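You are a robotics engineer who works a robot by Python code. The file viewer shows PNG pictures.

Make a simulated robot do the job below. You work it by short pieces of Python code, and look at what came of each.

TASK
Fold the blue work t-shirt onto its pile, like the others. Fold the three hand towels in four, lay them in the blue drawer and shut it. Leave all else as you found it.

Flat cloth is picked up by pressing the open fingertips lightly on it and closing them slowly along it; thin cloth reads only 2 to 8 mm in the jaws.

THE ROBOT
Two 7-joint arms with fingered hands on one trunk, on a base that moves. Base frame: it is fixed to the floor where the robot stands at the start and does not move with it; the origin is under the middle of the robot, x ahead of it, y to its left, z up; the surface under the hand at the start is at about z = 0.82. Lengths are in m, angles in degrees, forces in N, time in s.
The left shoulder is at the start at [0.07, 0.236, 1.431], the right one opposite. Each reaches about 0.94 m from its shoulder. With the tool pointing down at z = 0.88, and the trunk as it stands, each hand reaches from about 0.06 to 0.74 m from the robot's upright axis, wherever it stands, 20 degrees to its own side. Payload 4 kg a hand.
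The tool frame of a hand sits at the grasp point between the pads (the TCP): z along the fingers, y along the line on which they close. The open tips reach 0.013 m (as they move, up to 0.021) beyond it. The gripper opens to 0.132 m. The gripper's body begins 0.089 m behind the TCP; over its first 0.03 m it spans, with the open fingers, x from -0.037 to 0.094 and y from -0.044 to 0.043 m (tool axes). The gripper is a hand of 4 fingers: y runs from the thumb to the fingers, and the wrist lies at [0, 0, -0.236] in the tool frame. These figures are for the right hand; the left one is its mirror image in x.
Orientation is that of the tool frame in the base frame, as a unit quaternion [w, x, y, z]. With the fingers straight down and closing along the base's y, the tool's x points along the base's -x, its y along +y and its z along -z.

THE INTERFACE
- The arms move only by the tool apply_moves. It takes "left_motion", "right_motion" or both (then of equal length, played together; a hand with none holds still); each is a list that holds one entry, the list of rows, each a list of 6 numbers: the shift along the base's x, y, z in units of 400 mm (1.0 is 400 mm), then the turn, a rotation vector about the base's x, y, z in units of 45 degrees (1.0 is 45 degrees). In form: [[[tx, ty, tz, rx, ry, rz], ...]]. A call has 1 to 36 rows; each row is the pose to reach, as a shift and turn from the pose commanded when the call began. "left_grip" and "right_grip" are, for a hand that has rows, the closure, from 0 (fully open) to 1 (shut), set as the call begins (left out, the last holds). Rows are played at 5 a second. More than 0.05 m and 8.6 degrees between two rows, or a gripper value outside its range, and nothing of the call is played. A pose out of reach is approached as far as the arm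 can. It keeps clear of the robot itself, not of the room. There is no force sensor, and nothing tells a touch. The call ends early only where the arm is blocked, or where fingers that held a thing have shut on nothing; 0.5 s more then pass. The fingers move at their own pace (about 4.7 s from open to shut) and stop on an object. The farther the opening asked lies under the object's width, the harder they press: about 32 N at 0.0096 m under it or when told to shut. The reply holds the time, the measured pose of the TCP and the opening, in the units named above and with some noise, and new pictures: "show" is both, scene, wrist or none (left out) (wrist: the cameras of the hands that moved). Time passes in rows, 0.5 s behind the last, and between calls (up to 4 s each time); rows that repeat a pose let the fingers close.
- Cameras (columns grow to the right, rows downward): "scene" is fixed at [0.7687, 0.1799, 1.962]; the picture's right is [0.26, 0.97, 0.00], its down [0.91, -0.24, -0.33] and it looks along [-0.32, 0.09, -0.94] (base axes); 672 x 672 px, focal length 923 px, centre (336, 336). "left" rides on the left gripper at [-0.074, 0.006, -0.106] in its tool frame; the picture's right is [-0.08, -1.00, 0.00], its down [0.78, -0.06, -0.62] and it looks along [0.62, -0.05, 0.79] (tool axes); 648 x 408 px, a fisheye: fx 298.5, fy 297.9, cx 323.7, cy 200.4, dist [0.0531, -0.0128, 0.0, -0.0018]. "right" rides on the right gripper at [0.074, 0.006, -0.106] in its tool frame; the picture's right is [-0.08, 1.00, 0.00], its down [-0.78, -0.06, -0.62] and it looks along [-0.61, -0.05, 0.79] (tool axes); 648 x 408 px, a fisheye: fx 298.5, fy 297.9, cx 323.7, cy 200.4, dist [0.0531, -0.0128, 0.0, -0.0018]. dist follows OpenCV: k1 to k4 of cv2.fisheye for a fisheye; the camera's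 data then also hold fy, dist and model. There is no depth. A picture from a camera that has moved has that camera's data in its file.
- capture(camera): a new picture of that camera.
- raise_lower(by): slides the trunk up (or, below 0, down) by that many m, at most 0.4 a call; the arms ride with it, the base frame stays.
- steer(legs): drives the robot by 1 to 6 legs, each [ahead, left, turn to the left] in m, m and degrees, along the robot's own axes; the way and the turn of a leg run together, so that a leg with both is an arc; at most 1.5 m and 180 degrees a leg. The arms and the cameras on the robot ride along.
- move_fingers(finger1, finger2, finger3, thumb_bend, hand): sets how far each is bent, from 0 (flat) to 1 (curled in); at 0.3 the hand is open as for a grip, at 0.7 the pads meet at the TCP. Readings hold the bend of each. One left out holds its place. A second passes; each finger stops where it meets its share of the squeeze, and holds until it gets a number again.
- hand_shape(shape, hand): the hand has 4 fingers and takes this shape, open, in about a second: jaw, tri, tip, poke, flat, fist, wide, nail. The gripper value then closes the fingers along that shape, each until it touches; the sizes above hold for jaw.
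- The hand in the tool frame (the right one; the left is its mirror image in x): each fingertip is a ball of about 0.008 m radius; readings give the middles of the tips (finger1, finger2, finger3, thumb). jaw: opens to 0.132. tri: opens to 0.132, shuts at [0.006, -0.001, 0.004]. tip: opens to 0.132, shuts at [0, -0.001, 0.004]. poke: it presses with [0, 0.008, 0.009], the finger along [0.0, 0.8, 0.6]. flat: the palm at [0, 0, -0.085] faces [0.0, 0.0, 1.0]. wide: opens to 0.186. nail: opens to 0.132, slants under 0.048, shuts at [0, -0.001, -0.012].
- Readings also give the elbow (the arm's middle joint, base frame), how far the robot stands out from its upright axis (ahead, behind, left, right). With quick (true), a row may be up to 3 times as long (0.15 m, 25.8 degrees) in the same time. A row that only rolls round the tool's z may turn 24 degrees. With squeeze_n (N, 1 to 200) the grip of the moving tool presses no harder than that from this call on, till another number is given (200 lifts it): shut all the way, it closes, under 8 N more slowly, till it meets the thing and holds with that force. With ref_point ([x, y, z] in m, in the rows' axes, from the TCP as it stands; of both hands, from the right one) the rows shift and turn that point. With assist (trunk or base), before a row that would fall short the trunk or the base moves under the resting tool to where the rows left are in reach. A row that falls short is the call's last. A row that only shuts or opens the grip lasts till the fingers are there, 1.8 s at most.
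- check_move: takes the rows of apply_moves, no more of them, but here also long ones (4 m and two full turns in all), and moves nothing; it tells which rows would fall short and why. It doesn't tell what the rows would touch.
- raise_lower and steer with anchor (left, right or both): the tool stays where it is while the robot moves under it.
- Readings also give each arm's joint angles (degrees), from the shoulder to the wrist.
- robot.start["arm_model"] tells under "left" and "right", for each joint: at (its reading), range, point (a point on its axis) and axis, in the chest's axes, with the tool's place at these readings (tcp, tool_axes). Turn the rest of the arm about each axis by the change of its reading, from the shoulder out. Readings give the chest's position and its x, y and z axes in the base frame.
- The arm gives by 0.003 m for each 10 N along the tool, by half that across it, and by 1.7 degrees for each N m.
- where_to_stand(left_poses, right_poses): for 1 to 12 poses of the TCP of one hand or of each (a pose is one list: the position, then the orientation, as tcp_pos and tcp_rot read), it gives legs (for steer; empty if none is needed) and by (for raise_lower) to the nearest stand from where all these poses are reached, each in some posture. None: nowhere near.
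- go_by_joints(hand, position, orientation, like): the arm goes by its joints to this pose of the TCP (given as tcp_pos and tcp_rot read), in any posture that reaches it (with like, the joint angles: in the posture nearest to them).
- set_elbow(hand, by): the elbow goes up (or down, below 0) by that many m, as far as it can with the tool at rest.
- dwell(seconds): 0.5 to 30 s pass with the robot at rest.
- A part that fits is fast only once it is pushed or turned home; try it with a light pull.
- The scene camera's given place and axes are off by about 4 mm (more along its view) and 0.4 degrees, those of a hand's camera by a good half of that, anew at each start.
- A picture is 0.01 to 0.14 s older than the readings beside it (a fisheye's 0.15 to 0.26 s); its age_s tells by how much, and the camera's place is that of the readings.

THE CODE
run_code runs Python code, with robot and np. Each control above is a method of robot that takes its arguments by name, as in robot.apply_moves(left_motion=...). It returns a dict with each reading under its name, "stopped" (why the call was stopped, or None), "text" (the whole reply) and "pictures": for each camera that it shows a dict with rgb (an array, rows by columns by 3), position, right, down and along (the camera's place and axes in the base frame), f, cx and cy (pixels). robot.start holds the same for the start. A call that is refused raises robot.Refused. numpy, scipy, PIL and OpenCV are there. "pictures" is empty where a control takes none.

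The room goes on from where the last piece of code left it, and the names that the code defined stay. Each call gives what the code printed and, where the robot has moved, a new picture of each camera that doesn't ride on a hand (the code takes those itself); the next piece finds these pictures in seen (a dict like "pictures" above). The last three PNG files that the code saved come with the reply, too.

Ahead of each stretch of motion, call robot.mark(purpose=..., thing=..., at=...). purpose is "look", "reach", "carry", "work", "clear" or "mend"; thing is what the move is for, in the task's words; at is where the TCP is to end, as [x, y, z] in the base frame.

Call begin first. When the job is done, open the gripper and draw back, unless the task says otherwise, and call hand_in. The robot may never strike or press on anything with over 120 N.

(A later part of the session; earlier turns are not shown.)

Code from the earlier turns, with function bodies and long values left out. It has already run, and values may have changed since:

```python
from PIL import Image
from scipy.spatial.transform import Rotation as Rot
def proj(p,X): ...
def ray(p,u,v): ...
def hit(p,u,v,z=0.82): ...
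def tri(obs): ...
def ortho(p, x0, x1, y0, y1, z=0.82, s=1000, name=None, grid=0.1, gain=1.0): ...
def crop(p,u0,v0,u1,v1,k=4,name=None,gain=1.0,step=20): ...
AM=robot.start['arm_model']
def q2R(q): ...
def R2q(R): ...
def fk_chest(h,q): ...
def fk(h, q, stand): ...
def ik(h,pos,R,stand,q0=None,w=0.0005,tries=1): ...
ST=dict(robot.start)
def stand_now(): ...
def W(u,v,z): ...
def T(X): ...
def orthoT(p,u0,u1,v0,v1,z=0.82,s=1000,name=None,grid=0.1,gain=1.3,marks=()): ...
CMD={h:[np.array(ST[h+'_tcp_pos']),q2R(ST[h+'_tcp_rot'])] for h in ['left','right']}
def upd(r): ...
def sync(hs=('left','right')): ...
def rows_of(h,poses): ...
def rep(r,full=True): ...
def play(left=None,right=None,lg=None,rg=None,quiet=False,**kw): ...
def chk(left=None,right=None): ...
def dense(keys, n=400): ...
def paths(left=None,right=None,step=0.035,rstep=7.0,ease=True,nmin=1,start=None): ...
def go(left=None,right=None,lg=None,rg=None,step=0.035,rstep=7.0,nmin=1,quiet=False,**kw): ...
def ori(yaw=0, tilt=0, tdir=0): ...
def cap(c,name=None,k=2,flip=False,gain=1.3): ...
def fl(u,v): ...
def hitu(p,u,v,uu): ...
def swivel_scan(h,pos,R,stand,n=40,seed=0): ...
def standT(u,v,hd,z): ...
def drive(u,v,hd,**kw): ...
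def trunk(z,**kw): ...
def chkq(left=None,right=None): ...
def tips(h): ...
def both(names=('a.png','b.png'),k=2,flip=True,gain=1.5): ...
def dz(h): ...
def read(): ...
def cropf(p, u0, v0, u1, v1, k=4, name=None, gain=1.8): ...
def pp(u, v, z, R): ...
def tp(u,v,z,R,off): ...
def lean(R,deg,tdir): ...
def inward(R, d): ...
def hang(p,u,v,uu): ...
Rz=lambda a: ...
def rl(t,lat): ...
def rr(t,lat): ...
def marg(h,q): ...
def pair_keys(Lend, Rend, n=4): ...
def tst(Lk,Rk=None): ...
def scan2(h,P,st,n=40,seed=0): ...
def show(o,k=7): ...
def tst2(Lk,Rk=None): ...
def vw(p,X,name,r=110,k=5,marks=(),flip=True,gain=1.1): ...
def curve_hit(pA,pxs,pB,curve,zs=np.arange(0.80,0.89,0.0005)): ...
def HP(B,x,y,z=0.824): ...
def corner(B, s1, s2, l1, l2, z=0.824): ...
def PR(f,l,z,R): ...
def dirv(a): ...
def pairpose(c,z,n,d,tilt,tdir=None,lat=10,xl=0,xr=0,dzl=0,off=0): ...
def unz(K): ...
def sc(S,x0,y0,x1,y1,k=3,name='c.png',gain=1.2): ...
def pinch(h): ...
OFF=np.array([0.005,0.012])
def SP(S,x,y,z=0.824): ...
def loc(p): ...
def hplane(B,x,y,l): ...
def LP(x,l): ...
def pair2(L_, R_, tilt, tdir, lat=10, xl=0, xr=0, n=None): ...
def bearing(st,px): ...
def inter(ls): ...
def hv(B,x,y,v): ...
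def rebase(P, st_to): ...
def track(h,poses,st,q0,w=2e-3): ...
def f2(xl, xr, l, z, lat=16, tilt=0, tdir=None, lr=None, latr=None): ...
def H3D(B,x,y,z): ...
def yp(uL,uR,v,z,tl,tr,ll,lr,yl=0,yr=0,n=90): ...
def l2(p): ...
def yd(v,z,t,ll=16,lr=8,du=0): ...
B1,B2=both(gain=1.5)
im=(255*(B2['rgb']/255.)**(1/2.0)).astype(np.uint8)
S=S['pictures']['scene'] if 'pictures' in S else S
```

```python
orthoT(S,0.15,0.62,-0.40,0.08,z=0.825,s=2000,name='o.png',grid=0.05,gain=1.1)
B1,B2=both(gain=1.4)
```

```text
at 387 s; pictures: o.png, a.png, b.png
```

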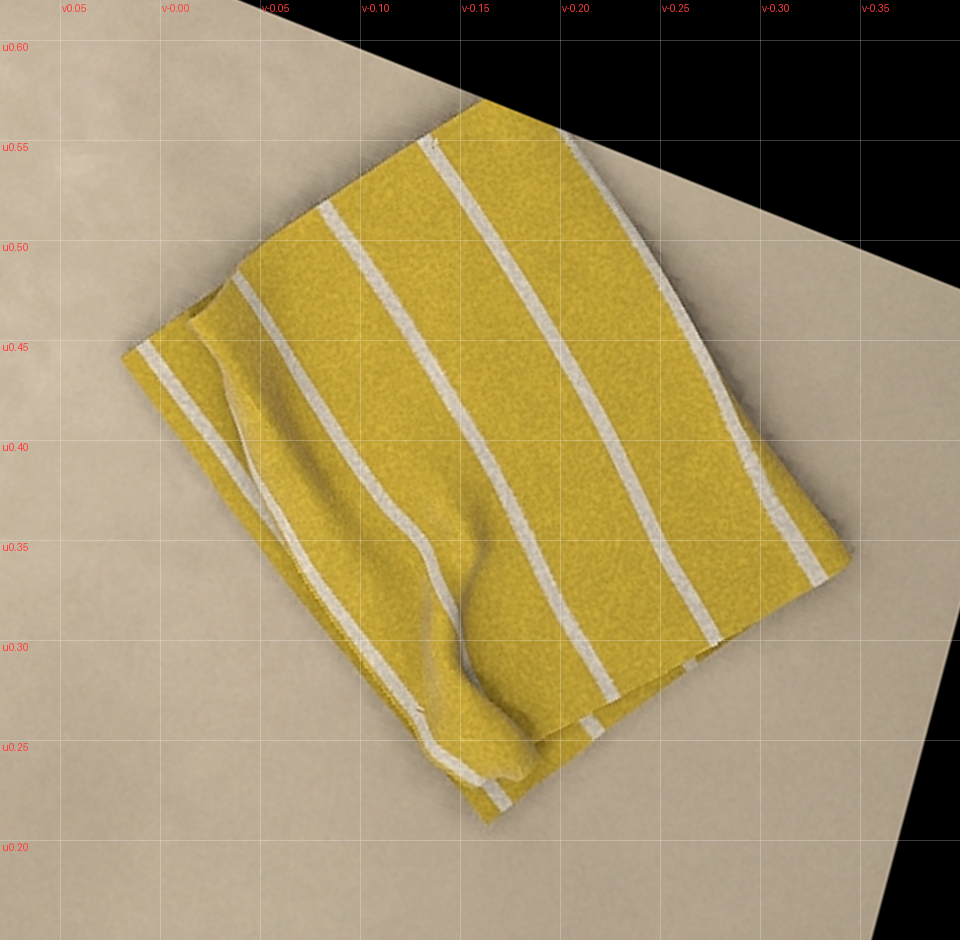

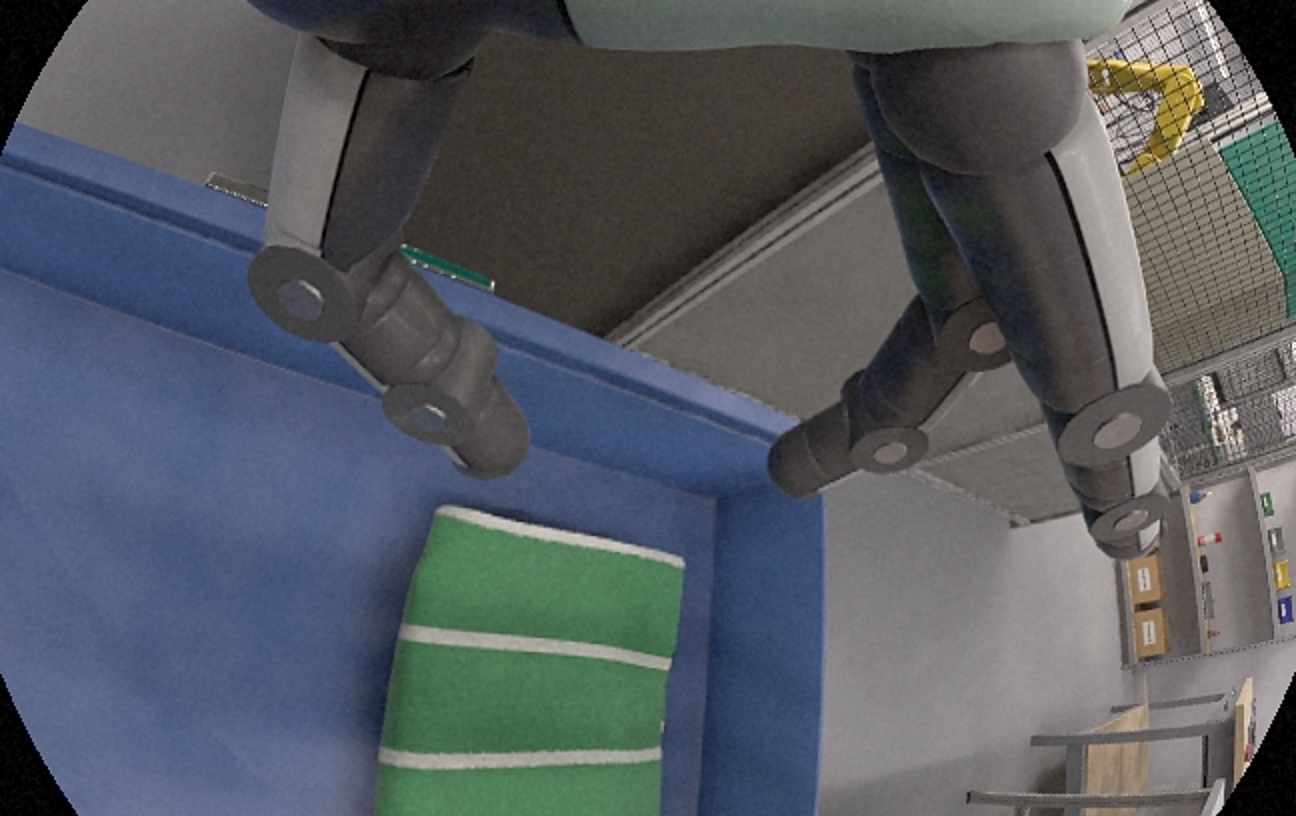

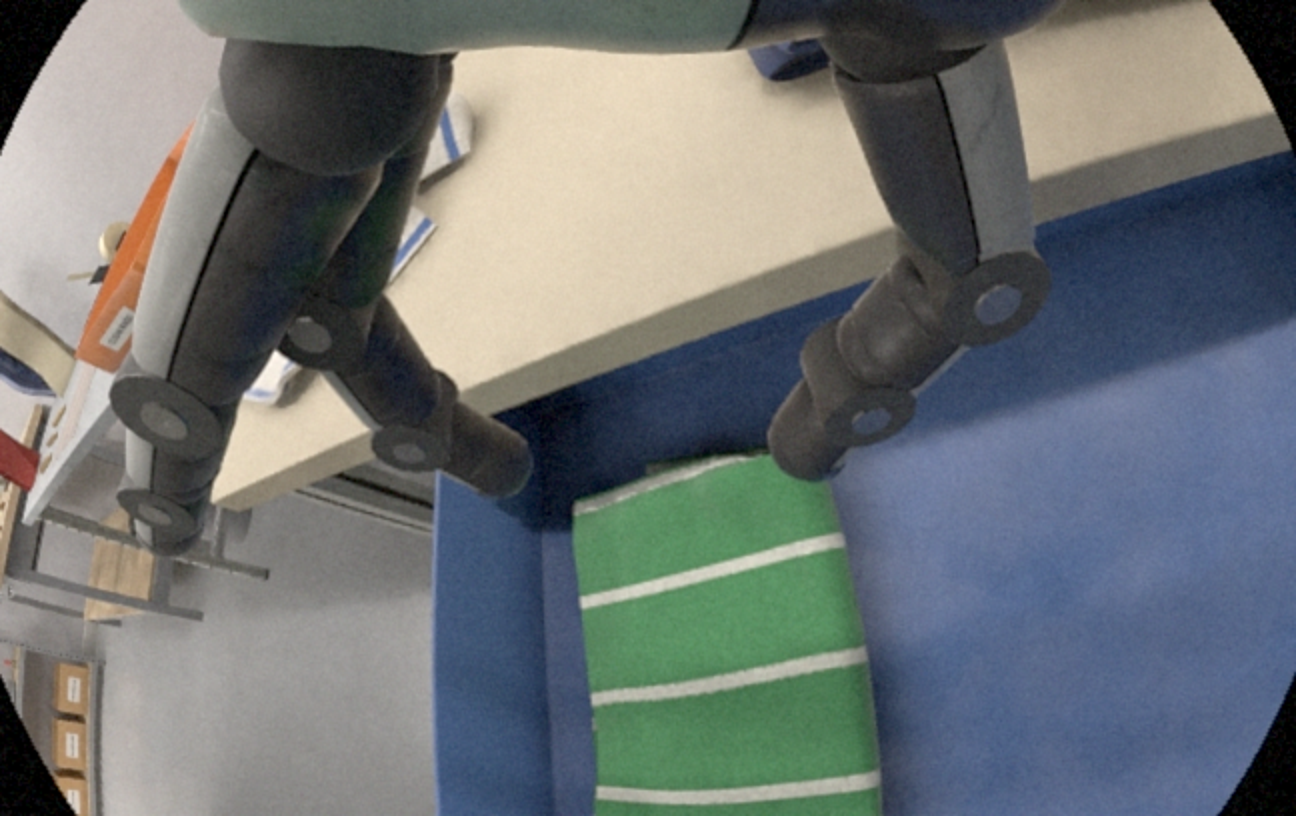

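```python
a0=np.array([0.209,-0.163])-OFF; a1=np.array([0.442,0.019])-OFF
n1=-55.0; nv=dirv(n1); ev=dirv(n1+90); n2=n1+90
mid=(a0+a1)/2; br=mid-0.148*ev
for nm,p in dict(bn=(0.209,-0.163),bf=(0.442,0.019),fn=(0.34,-0.346),tf1=(0.571,-0.162),tf2=(0.518,-0.08),tf3=(0.485,-0.036),tn1=(0.298,-0.279),tn2=(0.27,-0.229),tn3=(0.25,-0.19),fm=(0.47,-0.258),ff=(0.555,-0.203)).items():
    print(nm,loc(np.array(p)-OFF))
PL,PR=f2(0.05,0.198,0.149,0.8325,16,2)
print(T(PL[0]),T(PR[0]))
print(ST['left_joint angles'],ST['right_joint angles'],AM['left']['range'],AM['right']['range'])
for st in [(-0.12,0.03,-8),(-0.12,-0.03,-3),(-0.12,0.0,0),(-0.14,-0.06,5)]:
    for tz in (1.40,):
        s=standT(*st,tz); print(st,tz)
        for h,P in (('left',PL),('right',PR)):
            print(' ',h); show(scan2(h,P,s,n=30),5)
```

```text
bn [0.0077 0.0004]
bf [-0.0077  0.2956]
fn [0.2328 0.0027]
tf1 [0.2145 0.2975]
tf2 [0.117  0.3011]
tf3 [0.062  0.2993]
tn1 [0.1538 0.0067]
tn2 [0.0968 0.0125]
tn3 [0.0534 0.0185]
fm [0.2352 0.1597]
ff [0.2389 0.2609]
[ 0.34907008 -0.12335129  0.83730338] [ 0.43554038 -0.24684368  0.83730338]
[12.9, 39.2, -61.4, 127.7, 7.1, -74.7, 68.0] [34.6, 42.0, -60.1, 121.3, -59.0, -52.9, 119.0] [[-66.0, 170.0], [-23.0, 147.0], [-147.0, 147.0], [2.0, 144.0], [-84.0, 84.0], [-115.0, 115.0], [-172.0, 172.0]] [[-66.0, 170.0], [-23.0, 147.0], [-147.0, 147.0], [2.0, 144.0], [-84.0, 84.0], [-115.0, 115.0], [-172.0, 172.0]]
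(-0.12, 0.03, -8) 1.4
  left
   15 [  9.  -8. -35.  83.   1. -78.  77.] [0.05 0.18 1.07]
   12 [  7. -11. -35.  82.  17. -78.  62.] [0.03 0.16 1.07]
   7 [  6. -16. -33.  80.  34. -76.  42.] [0.02 0.13 1.08]
   22 [ 28.   3. -50.  76. -57. -65. 150.] [0.16 0.22 1.1 ]
   5 [  61.    6.  -99.   76.  -54.  -32. -167.] [0.28 0.22 1.23]
   17 [  80.   -4. -130.   80.  -38.  -14. -142.] [0.3  0.15 1.32]
  right
   18 [ 32.  -5.  16.  55. -12. -97. -40.] [ 0.12 -0.22  1.12]
   16 [ 36.  -7.   7.  48.  43. -95. -87.] [ 0.15 -0.21  1.14]
   11 [ 49.   9.  -5.  23. -73. -67.  22.] [ 0.18 -0.3   1.2 ]
   9 [ 65.  10. -85.  19. -75.   6.  52.] [ 0.22 -0.29  1.26]
   13 [ 66.  13. -94.  26. -71.  13.  60.] [ 0.22 -0.3   1.26]
   15 [  68.   14. -100.   30.  -69.   18.   65.] [ 0.22 -0.31  1.27]
(-0.12, -0.03, -3) 1.4
  left
   16 [  6.  -7. -32.  87.  -6. -80.  76.] [0.02 0.14 1.06]
   13 [  4. -10. -32.  87.  12. -79.  58.] [0.01 0.12 1.06]
   11 [  3. -12. -32.  86.  25. -79.  44.] [0.   0.11 1.07]
   24 [ 25.   5. -47.  80. -60. -65. 145.] [0.13 0.2  1.1 ]
   2 [  62.   10. -101.   82.  -53.  -31. -170.] [0.26 0.21 1.23]
   16 [  81.   -1. -131.   85.  -36.  -16. -148.] [0.3  0.15 1.33]
  right
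   15 [ 27.  -8.  18.  63. -18. -99. -31.] [ 0.12 -0.24  1.11]
   16 [ 30.  -7.   4.  57.  47. -98. -85.] [ 0.14 -0.24  1.12]
   2 [ 40.   6.   6.  37. -82. -77.  34.] [ 0.18 -0.32  1.16]
   7 [ 58.  21. -69.  42. -77. -10.  64.] [ 0.22 -0.38  1.23]
   12 [ 62.  22. -82.  45. -72.   0.  70.] [ 0.22 -0.39  1.25]
   18 [ 67.  23. -96.  49. -66.  10.  77.] [ 0.23 -0.39  1.27]
(-0.12, 0.0, 0) 1.4
  left
   13 [ 10. -10. -38.  80.  -4. -78.  77.] [0.03 0.15 1.07]
   11 [  8. -12. -37.  80.   8. -78.  65.] [0.02 0.14 1.07]
   5 [  6. -18. -36.  78.  31. -76.  40.] [0.01 0.11 1.08]
   23 [ 29.  -0. -53.  73. -56. -64. 144.] [0.13 0.21 1.11]
   2 [  63.    1. -103.   74.  -53.  -28. -170.] [0.25 0.21 1.24]
   16 [  78.   -7. -127.   77.  -40.  -14. -151.] [0.28 0.17 1.31]
  right
   14 [  26.   -5.   24.   66.  -20. -101.  -34.] [ 0.12 -0.22  1.1 ]
   15 [  30.   -3.    6.   57.   55. -100.  -94.] [ 0.15 -0.22  1.12]
   2 [ 36.   5.  26.  43. -82. -92.  24.] [ 0.17 -0.28  1.14]
   8 [ 56.  29. -69.  47. -76.  -7.  65.] [ 0.22 -0.38  1.23]
   13 [ 62.  30. -84.  50. -71.   3.  71.] [ 0.23 -0.39  1.25]
   28 [  72.   30. -111.   57.  -56.   19.   85.] [ 0.24 -0.39  1.3 ]
(-0.14, -0.06, 5) 1.4
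  left
   13 [ 10. -10. -32.  80. -13. -78.  75.] [-0.    0.11  1.07]
   9 [  7. -14. -32.  80.  11. -78.  51.] [-0.02  0.08  1.07]
   20 [ 21.  -3. -38.  75. -49. -71. 118.] [0.05 0.15 1.09]
   23 [ 35.   3. -58.  72. -61. -56. 147.] [0.12 0.19 1.12]
   2 [  70.    1. -113.   75.  -47.  -19. -170.] [0.23 0.19 1.27]
   16 [  81.   -6. -131.   78.  -35.  -10. -155.] [0.24 0.15 1.33]
  right
   15 [  25.   -6.   23.   68.  -17. -100.  -31.] [ 0.11 -0.25  1.1 ]
   16 [ 29.  -4.  32.  60. -54. -99.  -0.] [ 0.14 -0.26  1.11]
   2 [ 35.   3.  27.  45. -82. -91.  29.] [ 0.17 -0.3   1.13]
   8 [ 54.  29. -66.  49. -76. -10.  70.] [ 0.22 -0.41  1.23]
   15 [ 61.  31. -83.  53. -69.   2.  78.] [ 0.23 -0.42  1.25]
   27 [  70.   31. -106.   58.  -57.   15.   89.] [ 0.25 -0.42  1.29]
at 387 s; pictures: none, as the robot has not moved
```

```python
rep(ST)
for st in [(-0.12,0.03,-6),(-0.13,0.02,-3),(-0.15,0.02,-3)]:
    for tz in (1.335,):
        s=standT(*st,tz); print(st,tz)
        for z in (0.8325,0.97):
            PL,PR=f2(0.05,0.198,0.149,z,16,2 if z<0.9 else 12)
            for h,P in (('left',PL),('right',PR)):
                print(' ',h,z); show(scan2(h,P,s,n=24),4)
        PL,PR=f2(0.05,0.198,0.149,0.97,16,12)
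        print(tst2([rebase(PL,st)],[rebase(PR,st)]))
```

```text
t=387.3 stopped=None
 L uvz=[-0.2598  0.7081  0.8936] err_mm=[-0.6  1.  -0.3] 0.4deg w=0.0531 q=[12.9, 39.2, -61.4, 127.7, 7.1, -74.7, 68.0] elb=[-0.66  0.47  1.06]
 R uvz=[-0.1098  0.7076  0.8935] err_mm=[ 0.2  0.  -0.7] 0.2deg w=0.0528 q=[34.6, 42.0, -60.1, 121.3, -59.0, -52.9, 119.0] elb=[0.22 0.42 1.12]
 base=[-0.1164, 0.4031, 87.7] chest z=1.3354 out=[0.57, 0.29, 0.51, 0.53]
(-0.12, 0.03, -6) 1.335
  left 0.8325
   14 [ 10.  -9. -35.  90.  -8. -88.  85.] [0.05 0.17 1.01]
   12 [ 11. -11. -41.  89.  25. -88.  57.] [0.05 0.16 1.01]
   13 [ 13. -10. -30.  88. -38. -88. 111.] [0.07 0.17 1.01]
   2 [ 34.  -1. -47.  78. -81. -67. 170.] [0.18 0.2  1.06]
   19 [  87.   -4. -125.   87.  -44.  -13. -139.] [0.31 0.17 1.3 ]
  right 0.8325
   7 [  29.   -6.   13.   69.    2. -108.  -51.] [ 0.12 -0.21  1.05]
   4 [  35.   -9.   33.   62.  -50. -111.  -12.] [ 0.15 -0.2   1.07]
   4 [  36.   -9.   34.   61.  -54. -111.   -9.] [ 0.15 -0.2   1.07]
   6 [ 69.  26. -84.  50. -78.   4.  69.] [ 0.21 -0.37  1.22]
   9 [ 71.  27. -91.  51. -75.   9.  72.] [ 0.21 -0.37  1.23]
  left 0.97
   7 [  18.  -11.  -40.  103.  -19. -108.   98.] [0.09 0.16 1.02]
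   7 [  25.   -4.  -54.  104.   16. -108.   79.] [0.13 0.19 1.03]
   6 [  29.   -3.  -59.  103.   29. -109.   71.] [0.15 0.19 1.04]
   2 [  38.   -1.  -71.  100.   57. -113.   56.] [0.19 0.2  1.07]
   16 [ 105.   -7. -118.   99.  -59.   -9. -125.] [0.29 0.15 1.41]
  right 0.97
   2 [ 75.  42. -76.  78. -82.   6.  81.] [ 0.17 -0.45  1.27]
   2 [ 75.  42. -76.  78. -82.   6.  81.] [ 0.17 -0.45  1.27]
   3 [ 76.  43. -78.  78. -81.   7.  81.] [ 0.17 -0.45  1.27]
   11 [ 84.  43. -91.  80. -73.  13.  85.] [ 0.17 -0.46  1.31]
   2 [103. -18. 127.  79.  78.  10. 170.] [ 0.26 -0.16  1.39]
every row is in reach
(-0.13, 0.02, -3) 1.335
  left 0.8325
   12 [ 11. -11. -36.  88.  -2. -88.  77.] [0.04 0.16 1.01]
   12 [ 13. -11. -33.  87. -20. -87.  93.] [0.04 0.16 1.01]
   12 [ 16. -11. -30.  84. -45. -86. 115.] [0.06 0.16 1.02]
   2 [ 39.  -1. -54.  76. -78. -61. 170.] [0.18 0.21 1.08]
   18 [  87.   -5. -125.   84.  -44.  -11. -143.] [0.29 0.17 1.3 ]
  right 0.8325
   6 [  29.   -6.   19.   70.   -7. -109.  -44.] [ 0.12 -0.21  1.05]
   4 [  34.   -8.   33.   65.  -45. -111.  -16.] [ 0.14 -0.2   1.06]
   4 [  35.   -8.   35.   64.  -50. -111.  -12.] [ 0.15 -0.2   1.07]
   4 [ 66.  29. -78.  50. -80.   0.  69.] [ 0.21 -0.38  1.21]
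   9 [ 70.  30. -89.  53. -75.   8.  74.] [ 0.21 -0.38  1.23]
  left 0.97
   8 [  19.  -13.  -40.  101.  -21. -107.   97.] [0.07 0.15 1.03]
   8 [  26.   -6.  -54.  101.   17. -107.   75.] [0.11 0.18 1.04]
   8 [  29.   -5.  -59.  100.   31. -107.   67.] [0.13 0.18 1.04]
   2 [  40.   -3.  -72.   96.   65. -113.   48.] [0.17 0.19 1.08]
   14 [ 106.   -9. -118.   97.  -58.   -8. -128.] [0.27 0.15 1.41]
  right 0.97
   2 [ 74.  45. -74.  79. -82.   5.  82.] [ 0.17 -0.46  1.27]
   2 [ 74.  45. -74.  79. -82.   5.  82.] [ 0.17 -0.46  1.27]
   3 [ 75.  45. -76.  79. -81.   6.  83.] [ 0.17 -0.46  1.27]
   8 [ 80.  46. -85.  81. -76.  10.  85.] [ 0.17 -0.46  1.29]
   28 [ 100.   44. -119.   86.  -55.   24.   96.] [ 0.18 -0.46  1.37]
every row is in reach
(-0.15, 0.02, -3) 1.335
  left 0.8325
   10 [ 14. -13. -34.  84.   0. -87.  74.] [0.03 0.15 1.02]
   10 [ 13. -13. -35.  84.   8. -87.  67.] [0.03 0.15 1.02]
   11 [ 18. -12. -29.  81. -41. -85. 110.] [0.05 0.16 1.02]
   4 [ 42.  -1. -56.  72. -75. -58. 168.] [0.17 0.21 1.09]
   18 [  87.   -5. -125.   80.  -44.   -9. -146.] [0.27 0.17 1.3 ]
  right 0.8325
   8 [  33.   -5.   19.   64.  -10. -107.  -41.] [ 0.12 -0.21  1.06]
   7 [  45.   -1.   38.   42.  -76. -108.   15.] [ 0.16 -0.25  1.11]
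   2 [  46.    1.   36.   37.  -82. -105.   21.] [ 0.17 -0.26  1.11]
   5 [ 69.  24. -84.  40. -79.   5.  65.] [ 0.21 -0.35  1.22]
   9 [ 72.  25. -93.  44. -75.  12.  70.] [ 0.21 -0.35  1.23]
  left 0.97
   10 [  21.  -13.  -38.   98.  -20. -105.   95.] [0.07 0.14 1.03]
   10 [  26.   -8.  -51.   98.   17. -105.   73.] [0.09 0.17 1.04]
   9 [  30.   -6.  -56.   97.   31. -106.   64.] [0.11 0.18 1.05]
   2 [  42.   -5.  -72.   91.   71. -113.   40.] [0.16 0.18 1.09]
   15 [ 105.   -8. -118.   94.  -57.   -7. -132.] [0.26 0.16 1.41]
  right 0.97
   2 [ 76.  42. -76.  73. -82.   6.  79.] [ 0.16 -0.44  1.27]
   2 [ 76.  42. -76.  73. -82.   6.  79.] [ 0.16 -0.44  1.27]
   3 [ 76.  42. -77.  73. -81.   7.  80.] [ 0.16 -0.44  1.28]
   8 [ 82.  43. -87.  75. -76.  12.  82.] [ 0.17 -0.45  1.3 ]
   24 [  96.   42. -113.   79.  -60.   24.   92.] [ 0.17 -0.45  1.35]
every row is in reach
at 387 s; pictures: scene
```

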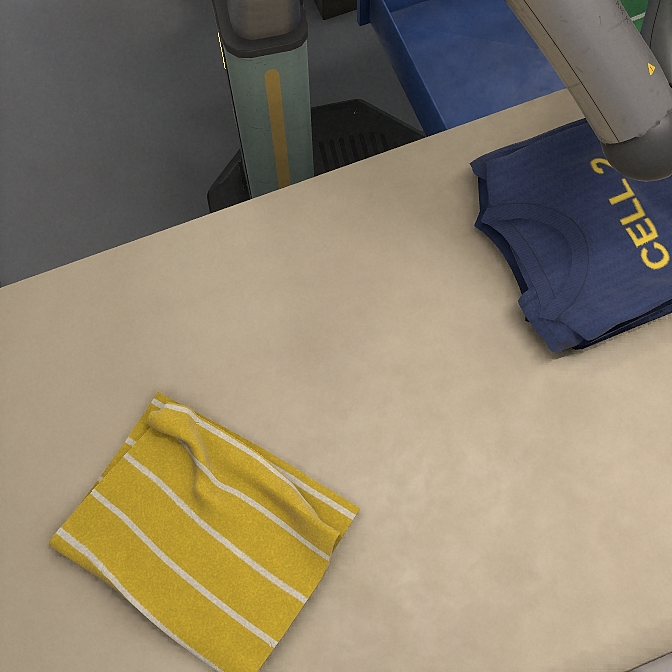

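```python
for st,tz in [((-0.11,0.03,-4),1.42),((-0.11,0.05,-2),1.40),((-0.11,0.06,-6),1.40),((-0.11,0.06,2),1.40),((-0.11,0.08,0),1.38)]:
    s=standT(*st,tz); print(st,tz)
    for z in (0.8325,0.96):
        PL,PR=f2(0.05,0.198,0.149,z,16,4 if z<0.9 else 15)
        for h,P in (('right',PR),('left',PL)):
            o=scan2(h,P,s,n=24)
            if not o: print('  ',h,z,'none'); continue
            b=max(o,key=lambda a:a[0])
            print('  ',h,z,'n',len(o),'min v',round(min(a[2][1] for a in o),3),'best',round(b[0]),b[1].round(0),b[2].round(2))
```

```text
(-0.11, 0.03, -4) 1.42
   right 0.8325 n 19 min v -0.363 best 29 [  70.   27. -111.   51.  -55.   20.   79.] [ 0.23 -0.36  1.3 ]
   left 0.8325 n 22 min v 0.115 best 22 [ 32.   1. -62.  72. -51. -61. 150.] [0.17 0.22 1.14]
   right 0.96 n 21 min v -0.463 best 29 [  88.   45. -118.   84.  -46.   17.   91.] [ 0.19 -0.46  1.4 ]
   left 0.96 n 22 min v 0.113 best 21 [ 22.  -2. -62.  95.  17. -94.  82.] [0.11 0.21 1.11]
(-0.11, 0.05, -2) 1.4
   right 0.8325 n 19 min v -0.368 best 29 [  72.   34. -111.   57.  -55.   20.   80.] [ 0.23 -0.37  1.3 ]
   left 0.8325 n 22 min v 0.137 best 19 [ 31.  -4. -58.  70. -50. -65. 145.] [0.15 0.22 1.11]
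   right 0.96 n 14 min v -0.456 best 22 [  95.   50. -125.   87.  -43.   20.   92.] [ 0.18 -0.45  1.4 ]
   left 0.96 n 23 min v 0.125 best 17 [ 24.  -6. -63.  92.  16. -96.  83.] [0.12 0.21 1.1 ]
(-0.11, 0.06, -6) 1.4
   right 0.8325 n 19 min v -0.343 best 26 [  72.   27. -111.   49.  -58.   22.   75.] [ 0.22 -0.34  1.29]
   left 0.8325 n 22 min v 0.138 best 21 [ 31.  -2. -57.  71. -51. -66. 148.] [0.17 0.23 1.11]
   right 0.96 n 14 min v -0.441 best 27 [  82.   47. -104.   80.  -57.   16.   82.] [ 0.16 -0.44  1.36]
   left 0.96 n 23 min v 0.107 best 18 [ 25.  -4. -62.  93.  18. -97.  84.] [0.13 0.22 1.09]
(-0.11, 0.06, 2) 1.4
   right 0.8325 n 19 min v -0.375 best 32 [  74.   41. -115.   63.  -51.   20.   83.] [ 0.24 -0.37  1.31]
   left 0.8325 n 22 min v 0.155 best 14 [ 35.  -9. -64.  63. -50. -62. 146.] [0.16 0.22 1.13]
   right 0.96 n 14 min v -0.455 best 22 [ 73.  60. -91.  87. -62.  11.  80.] [ 0.16 -0.45  1.34]
   left 0.96 n 22 min v 0.153 best 12 [ 25. -11. -65.  87.  15. -94.  83.] [0.1  0.21 1.1 ]
(-0.11, 0.08, 0) 1.38
   right 0.8325 n 19 min v -0.362 best 31 [  76.   40. -116.   62.  -53.   22.   81.] [ 0.23 -0.36  1.3 ]
   left 0.8325 n 22 min v 0.168 best 12 [ 34. -11. -60.  64. -52. -66. 147.] [0.16 0.22 1.11]
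   right 0.96 n 14 min v -0.44 best 24 [  82.   59. -101.   85.  -60.   15.   81.] [ 0.16 -0.44  1.35]
   left 0.96 n 22 min v 0.167 best 10 [ 27. -13. -65.  87.  16. -97.  83.] [0.12 0.21 1.09]
at 387 s; pictures: none, as the robot has not moved
```

```python
def f2s(xl,xr,l,z,lat,latr,tilt,du=0,dv=0,dn=0):
    n=n2+dn
    Rl=lean(lean(ori(n-90),lat,n-90),tilt,n); Rr=lean(lean(ori(n-90),latr,n+90),tilt,n)
    c=LP((xl+xr)/2,l)+[du,dv]; d=(xr-xl)/2*dirv(n-90)
    return pp(*(c-d),z,Rl),pp(*(c+d),z,Rr)
for st,tz in [((-0.11,0.06,-6),1.40),((-0.11,0.08,-6),1.39)]:
    s=standT(*st,tz); print(st,tz)
    for z,t,du,dv in ((0.8325,3,0,0),(0.87,3,0,0.01),(0.91,6,0.0,0.06),(0.96,12,0.0,0.16),(1.0,25,0.0,0.25)):
        PL,PR=f2s(0.05,0.198,0.149,z,18,12,t,du,dv)
        for h,P in (('right',PR),('left',PL)):
            o=scan2(h,P,s,n=20)
            if not o: print('  ',h,z,'none'); continue
            b=max(o,key=lambda a:a[0])
            print('  ',h,z,'n',len(o),'min v',round(min(a[2][1] for a in o),3),'best',round(b[0]),b[1].round(0),b[2].round(2))
```

```text
(-0.11, 0.06, -6) 1.4
   right 0.8325 n 16 min v -0.35 best 27 [  72.   28. -110.   54.  -57.   16.   79.] [ 0.22 -0.35  1.29]
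   left 0.8325 n 18 min v 0.142 best 23 [ 30.  -0. -57.  74. -49. -64. 147.] [0.16 0.24 1.11]
   right 0.87 n 16 min v -0.366 best 23 [  75.   31. -107.   61.  -61.   13.   81.] [ 0.21 -0.37  1.31]
   left 0.87 n 18 min v 0.14 best 20 [  73.   -1. -112.   81.  -52.  -25. -152.] [0.3  0.22 1.29]
   right 0.91 n 16 min v -0.377 best 26 [  82.   32. -110.   74.  -58.   11.   92.] [ 0.22 -0.37  1.34]
   left 0.91 n 18 min v 0.178 best 24 [  87.    1. -122.   96.  -48.  -23. -138.] [0.32 0.23 1.37]
   right 0.96 n 16 min v -0.363 best 27 [  83.   30. -105.   86.  -57.    4.  104.] [ 0.23 -0.36  1.36]
   left 0.96 n 17 min v 0.269 best 19 [  3.   7. -36. 118.   1. -96.  75.] [0.03 0.3  1.06]
   right 1.0 n 14 min v -0.364 best 30 [ 77.  30. -93.  97. -54. -10. 107.] [ 0.22 -0.36  1.33]
   left 1.0 n 15 min v 0.324 best 15 [ 100.   17. -127.  129.  -69.  -41. -122.] [0.32 0.33 1.44]
(-0.11, 0.08, -6) 1.39
   right 0.8325 n 16 min v -0.341 best 24 [  72.   30. -107.   53.  -60.   15.   75.] [ 0.21 -0.34  1.29]
   left 0.8325 n 18 min v 0.16 best 20 [ 32.  -3. -57.  71. -50. -65. 148.] [0.17 0.24 1.11]
   right 0.87 n 16 min v -0.356 best 23 [  78.   33. -110.   62.  -61.   15.   81.] [ 0.21 -0.36  1.31]
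   left 0.87 n 18 min v 0.156 best 19 [  72.   -3. -108.   78.  -55.  -26. -153.] [0.3  0.22 1.27]
   right 0.91 n 16 min v -0.368 best 26 [  84.   34. -112.   75.  -58.   13.   91.] [ 0.21 -0.36  1.34]
   left 0.91 n 18 min v 0.193 best 24 [  77.    4. -108.   92.  -60.  -29. -146.] [0.32 0.26 1.31]
   right 0.96 n 16 min v -0.356 best 29 [  87.   32. -109.   88.  -55.    7.  104.] [ 0.22 -0.35  1.36]
   left 0.96 n 17 min v 0.241 best 26 [  95.   11. -121.  114.  -57.  -28. -132.] [0.33 0.31 1.41]
   right 1.0 n 14 min v -0.359 best 30 [ 79.  33. -94.  99. -54.  -8. 107.] [ 0.21 -0.36  1.33]
   left 1.0 n 16 min v 0.301 best 16 [ 106.    9. -131.  128.  -64.  -36. -117.] [0.32 0.3  1.47]
at 387 s; pictures: none, as the robot has not moved
```

```python
stY=(-0.11,0.07,-6)
PL,PR=f2s(0.05,0.198,0.149,0.96,18,12,12,0,0.16)
robot.mark(purpose='reach',thing='yellow hand towel',at=[float(x) for x in f2s(0.05,0.198,0.149,0.8325,18,12,3)[0][0]])
trunk(1.40)
s=tst2([rebase(PL,stY)],[rebase(PR,stY)]); print(s)
if 'every' in s:
    r=go([rebase(PL,stY)],[rebase(PR,stY)],lg=0.63,rg=0.63,squeeze_n=16)
    e=T(ST['right_elbow']); x,y,h=ST['robot x, y, heading']
    d=Rot.from_euler('z',stY[2]-(h-6.8),degrees=True).apply(e-T([x,y,0])); print('elbow at new stand',(d+[stY[0],stY[1],0]).round(3))
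```

```text
t=388.6 stopped=None
 L uvz=[-0.2601  0.7083  0.9579] err_mm=[0. 0. 0.] 0.0deg w=0.0531 q=[13.2, 39.3, -61.6, 127.8, 6.6, -74.8, 68.7] elb=[-0.66  0.47  1.13]
 R uvz=[-0.11    0.7077  0.9576] err_mm=[0. 0. 0.] 0.0deg w=0.0528 q=[35.1, 42.0, -60.7, 121.4, -59.1, -52.8, 119.6] elb=[0.22 0.42 1.18]
 base=[-0.1164, 0.4031, 87.7] chest z=1.3996 out=[0.57, 0.29, 0.51, 0.53]
every row is in reach
t=391.2 stopped=None
 L uvz=[-0.2026  0.7104  0.9651] err_mm=[ 0.  -0.2  0.4] 0.1deg w=0.0488 q=[5.8, 10.0, -42.6, 118.2, 11.4, -96.3, 72.4] elb=[-0.51  0.43  1.06]
 R uvz=[-0.0748  0.7905  0.9654] err_mm=[-0.   0.4  0.6] 0.3deg w=0.0498 q=[65.2, 32.0, -74.9, 85.1, -75.5, -10.5, 93.9] elb=[0.19 0.54 1.28]
 base=[-0.1164, 0.4031, 87.7] chest z=1.4001 out=[0.66, 0.29, 0.35, 0.47]
elbow at new stand [ 0.204 -0.362  1.278]
at 391 s; pictures: scene
```

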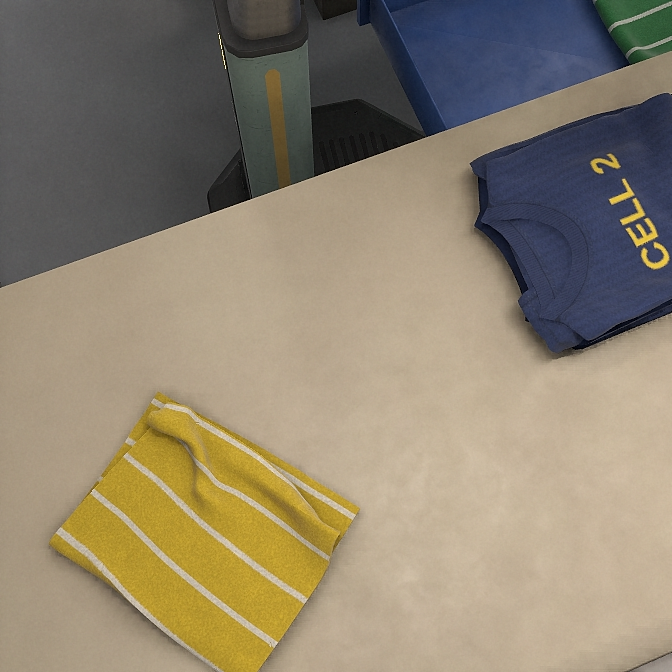

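```python
r=drive(*stY)
B1,B2=both(gain=1.3)
```

```text
t=395.3 stopped=None
 L uvz=[0.3475 0.0514 0.9648] err_mm=[0. 0. 0.] 0.0deg w=0.0488 q=[5.8, 10.0, -42.6, 118.2, 11.4, -96.4, 72.4] elb=[0.04 0.34 1.06]
 R uvz=[ 0.4363 -0.07    0.9652] err_mm=[0. 0. 0.] 0.0deg w=0.0498 q=[65.2, 32.0, -74.9, 85.1, -75.4, -10.5, 93.9] elb=[ 0.21 -0.35  1.28]
 base=[0.0524, 0.2411, 1.5] chest z=1.4 out=[0.66, 0.29, 0.35, 0.47]
 leg [ 8.00e-03 -2.63e-01 -8.69e+01] stand uv [-0.113  0.074  0.   ] -5.3
at 395 s; pictures: scene, a.png, b.png
```

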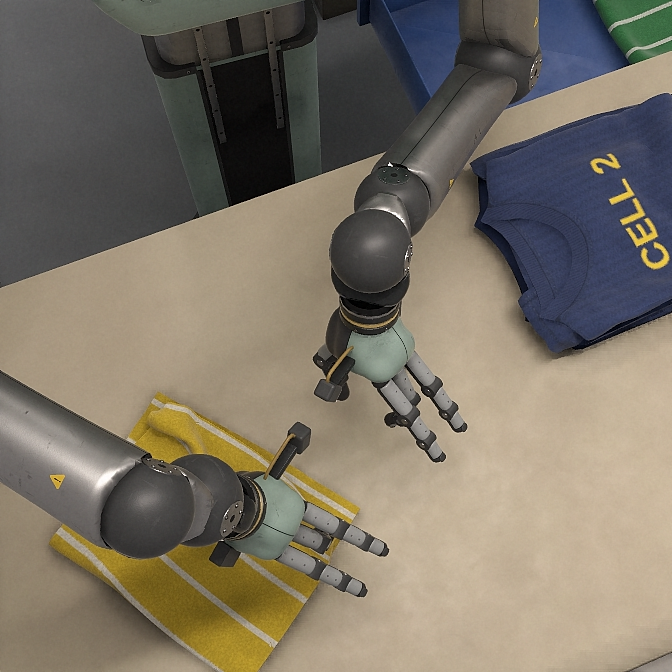

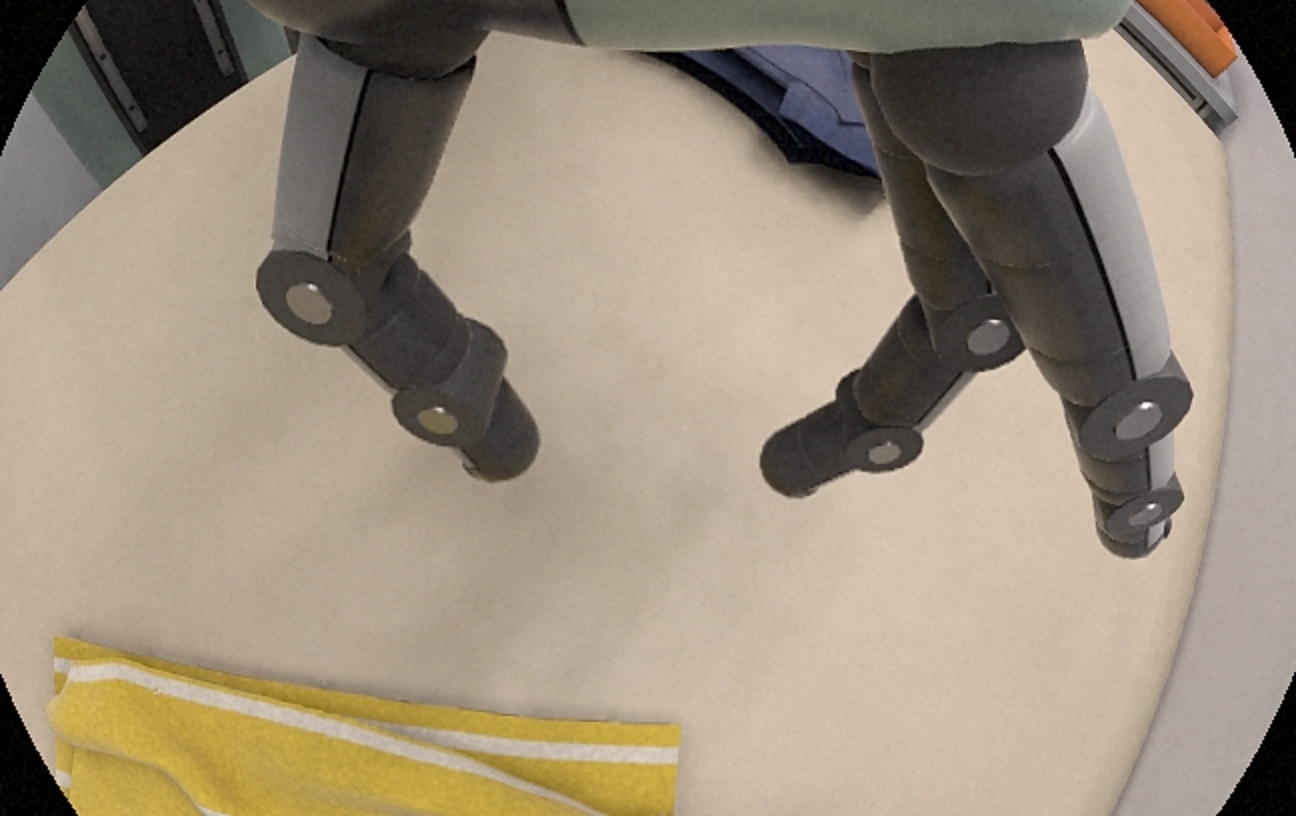

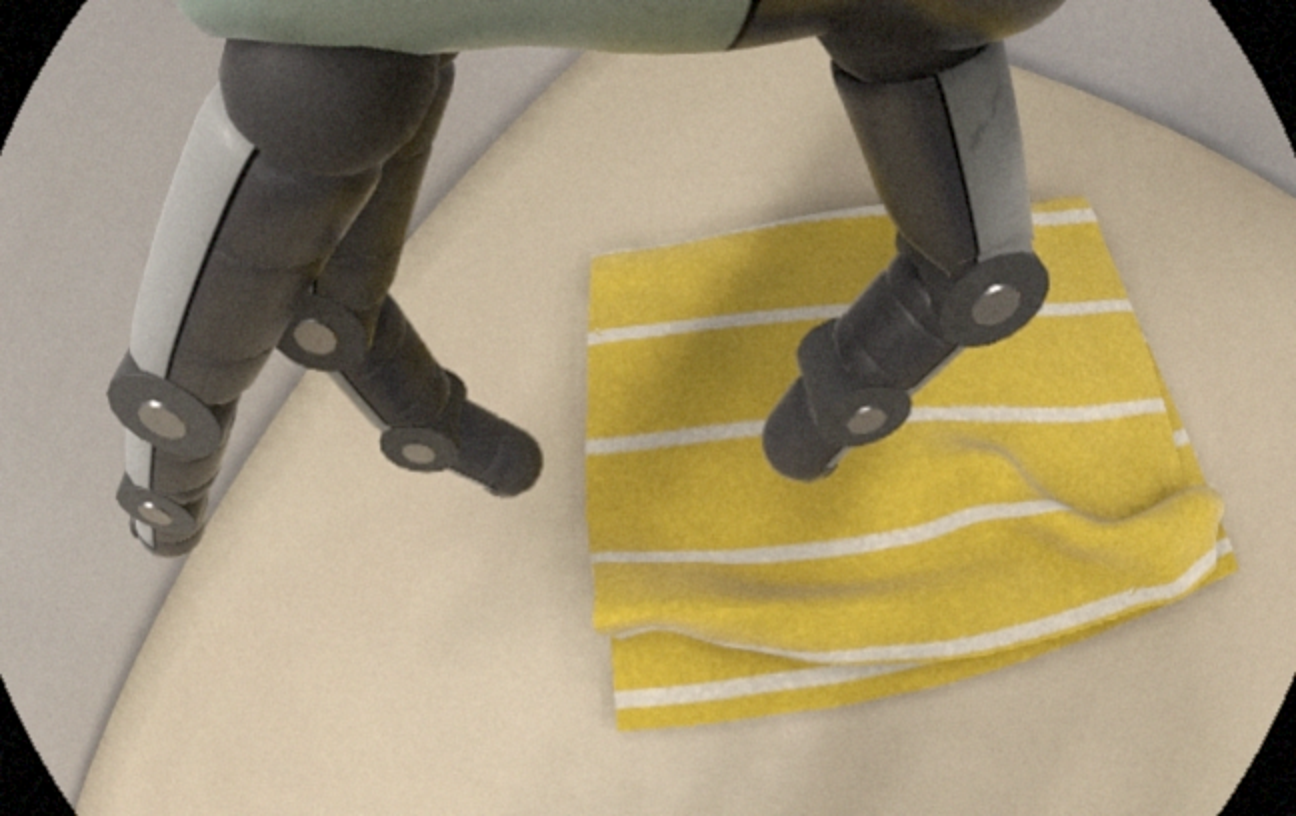

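```python
print('L cam: near',loc(HP(B1,55,637,0.822)),'far',loc(HP(B1,680,726,0.822)))
print('R cam: near',loc(HP(B2,1238,569,0.822)),'far',loc(HP(B2,619,730,0.822)))
print('fold near',loc(HP(B2,1086,198,0.83)),'fold far',loc(HP(B2,591,257,0.83)))
for p in [(587,340),(586,446),(593,558),(1130,305),(1165,406)]: print(p,loc(HP(B2,*p,0.828)))
S=seen['scene']
print(loc(SP(S,159,392,0.822)),loc(SP(S,359,510,0.822)))
Xs=tri([(B2,*fl(600,628)),(S,339,533)]) 
print(Xs[1],T(Xs[0]))
```

```text
L cam: near [ 0.0058 -0.0116] far [-0.0131  0.2972]
R cam: near [ 0.0067 -0.0097] far [-0.0125  0.2957]
fold near [ 0.233  -0.0036] fold far [0.2346 0.2996]
(587, 340) [0.1793 0.3029]
(586, 446) [0.1187 0.3043]
(593, 558) [0.0638 0.3024]
(1130, 305) [0.1558 0.0045]
(1165, 406) [0.0952 0.0104]
[0.0068 0.0001] [-0.007   0.2956]
[array([ 2.4, -4.2]), array([-3.1,  1.4])] [ 0.46108248 -0.01955573  0.83685507]
at 395 s; pictures: none, as the robot has not moved
```

```python
XL,XR,LC=0.048,0.196,0.149
K=[f2s(XL,XR,LC,0.91,18,12,6,0,0.06),f2s(XL,XR,LC,0.872,18,12,3,0,0.008),f2s(XL,XR,LC,0.848,18,12,2)]
s=tst2(*unz(K)); print(s)
if 'every' in s:
    r=go(*unz(K))
    print(tips('left').round(3)); print(tips('right').round(3))
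    for h in ('left','right'): print([loc(t) for t in tips(h)])
    B1,B2=both(gain=1.3)
```

```text
every row is in reach
t=398.4 stopped=None
 L uvz=[ 0.3475 -0.1221  0.8526] err_mm=[-0.3 -0.5 -0.2] 0.3deg w=0.0488 q=[18.7, -6.7, -45.7, 77.8, -31.2, -75.4, 118.3] elb=[0.11 0.23 1.08]
 R uvz=[ 0.4339 -0.2456  0.8531] err_mm=[-0.3 -0.7  0.2] 0.2deg w=0.0498 q=[64.5, 33.2, -86.5, 55.0, -71.0, 0.7, 68.7] elb=[ 0.2  -0.35  1.27]
 base=[0.0524, 0.2412, 1.5] chest z=1.4 out=[0.68, 0.29, 0.3, 0.47]
[[ 0.442 -0.079  0.875]
 [ 0.375 -0.105  0.849]
 [ 0.417 -0.042  0.861]
 [ 0.32  -0.142  0.847]]
[[ 0.505 -0.171  0.874]
 [ 0.459 -0.226  0.85 ]
 [ 0.533 -0.206  0.864]
 [ 0.406 -0.264  0.849]]
[array([0.0651, 0.2504, 0.8748]), array([0.0489, 0.1804, 0.8492]), array([0.0209, 0.2513, 0.8608]), array([0.0473, 0.1147, 0.847 ])]
[array([0.1773, 0.249 , 0.8736]), array([0.1961, 0.1803, 0.8497]), array([0.2218, 0.2518, 0.8641]), array([0.1968, 0.115 , 0.849 ])]
at 398 s; pictures: scene, a.png, b.png
```

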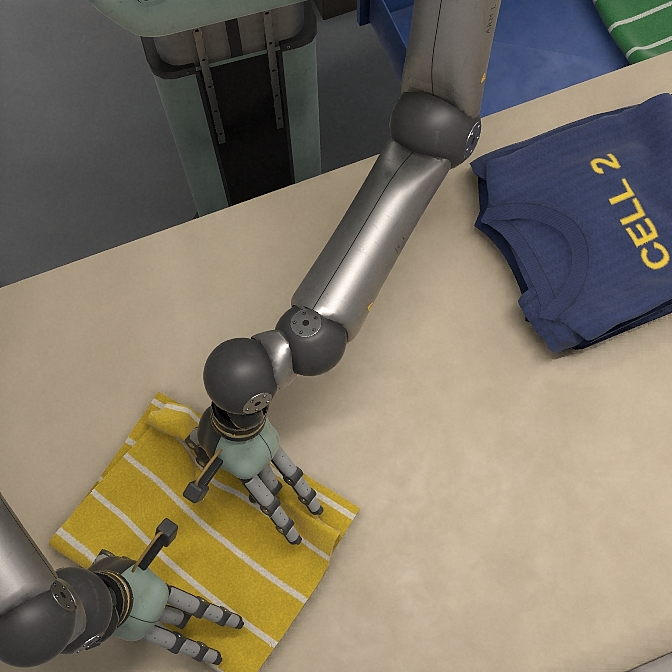

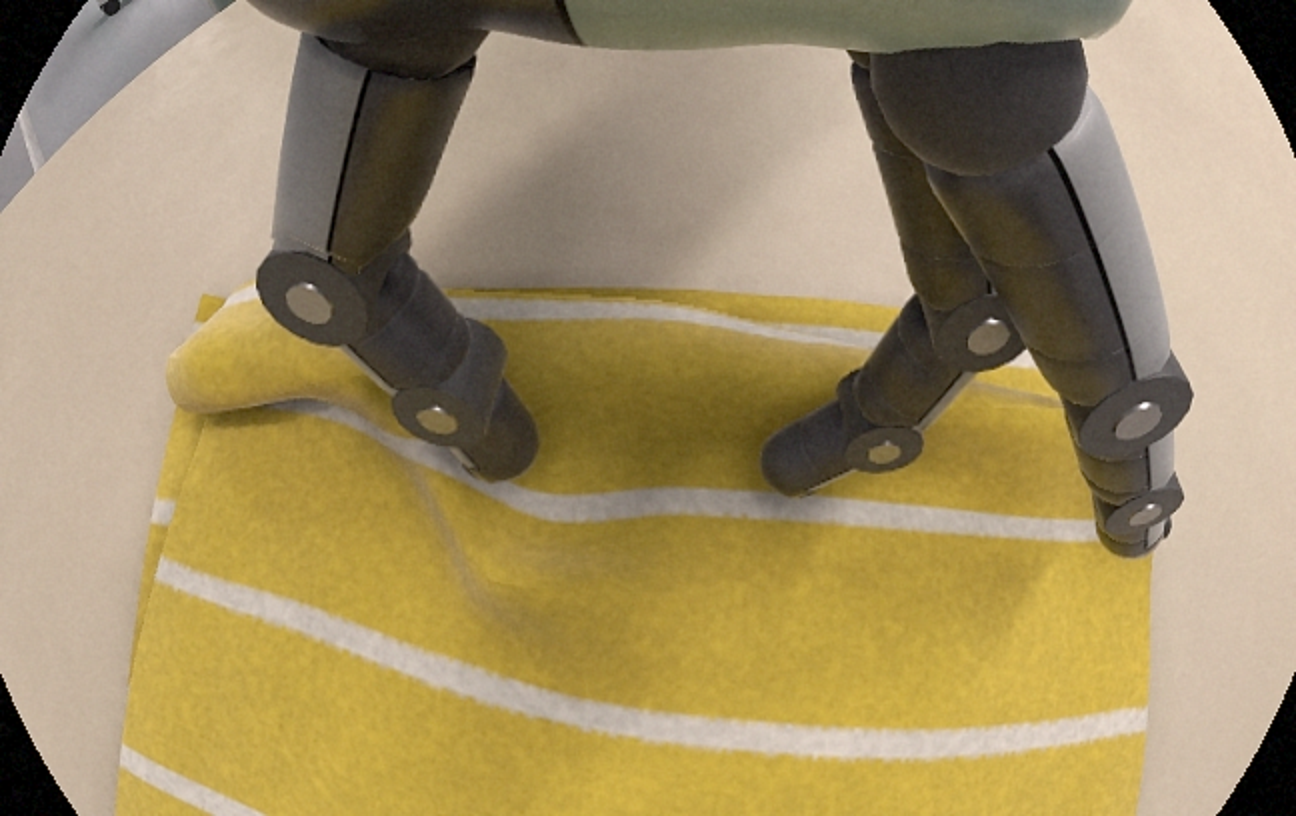

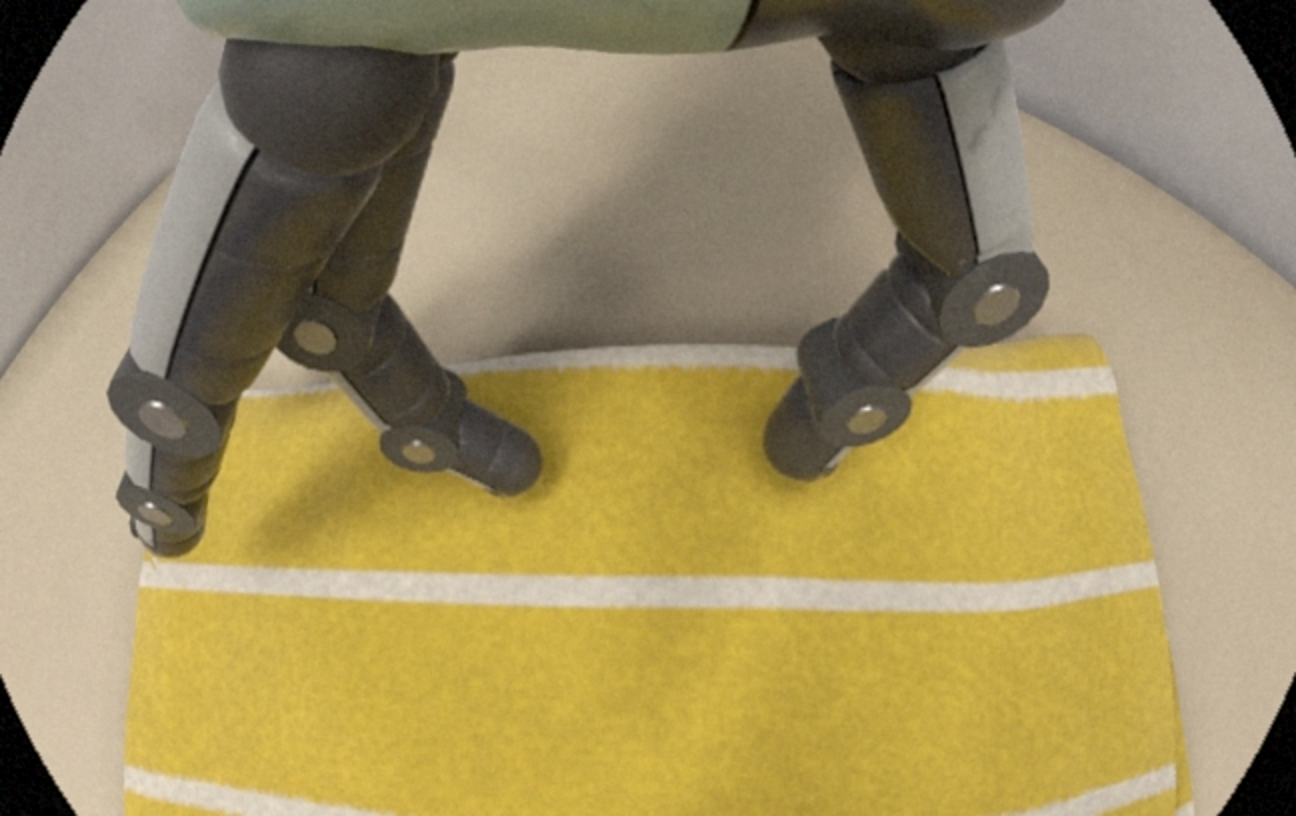

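```python
print('L: near bottom',loc(HP(B1,153,512,0.822)),'near top',loc(HP(B1,157,570,0.829)),'far',loc(HP(B1,1146,720,0.828)))
print('R: near',loc(HP(B2,1157,572,0.828)),'far',loc(HP(B2,140,573,0.828)))
K=[f2s(XL,XR,0.150,0.8325,18,12,2)]
r=go(*unz(K),step=0.008)
print(dz('left'),dz('right'))
```

```text
L: near bottom [ 0.0742 -0.0066] near top [0.0915 0.0074] far [0.1163 0.3033]
R: near [0.1535 0.0004] far [0.1772 0.3063]
t=399.3 stopped=None
 L uvz=[ 0.3477 -0.1224  0.8404] err_mm=[-0.9 -1.4  3.1] 0.2deg w=0.0502 q=[19.2, -6.3, -46.8, 75.6, -29.7, -72.7, 117.9] elb=[0.11 0.23 1.08]
 R uvz=[ 0.4348 -0.246   0.84  ] err_mm=[-0.2 -1.7  2.6] 0.2deg w=0.0495 q=[63.7, 31.3, -87.3, 51.1, -69.8, 1.3, 67.0] elb=[ 0.21 -0.34  1.26]
 base=[0.0524, 0.2411, 1.5] chest z=1.4001 out=[0.68, 0.29, 0.3, 0.46]
3.147614208189431 2.6122413017793944
at 399 s; pictures: scene
```

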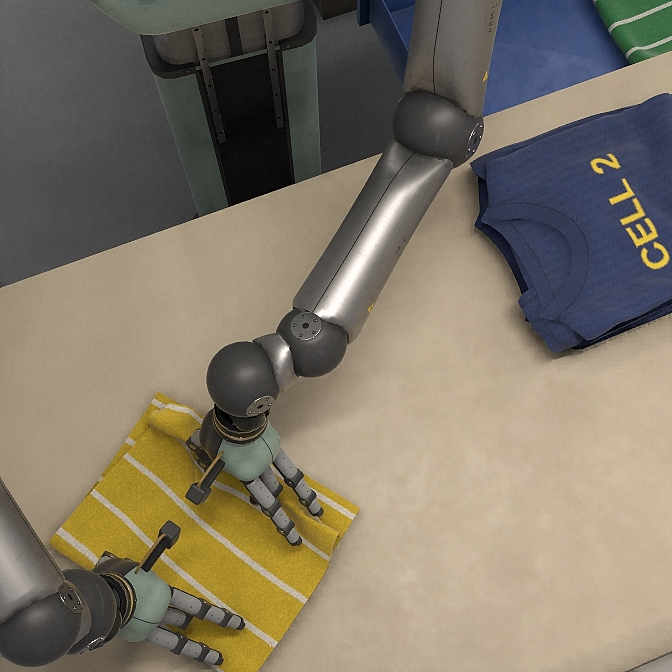

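```python
r=play([tuple(CMD['left'])]*9,[tuple(CMD['right'])]*9,lg=1.0,rg=1.0,squeeze_n=16)
B1,B2=both(gain=1.3)
```

```text
t=403.7 stopped=None
 L uvz=[ 0.3485 -0.1227  0.8404] err_mm=[-0.1 -1.7  3.1] 0.2deg w=0.005 q=[19.3, -6.3, -47.1, 75.6, -29.5, -72.8, 117.9] elb=[0.11 0.23 1.08]
 R uvz=[ 0.4351 -0.2446  0.8404] err_mm=[ 0.1 -0.3  3. ] 0.3deg w=0.0033 q=[63.7, 31.4, -87.2, 51.4, -69.7, 1.3, 67.0] elb=[ 0.2  -0.34  1.26]
 base=[0.0524, 0.2411, 1.5] chest z=1.3998 out=[0.66, 0.29, 0.3, 0.46]
at 404 s; pictures: scene, a.png, b.png
```

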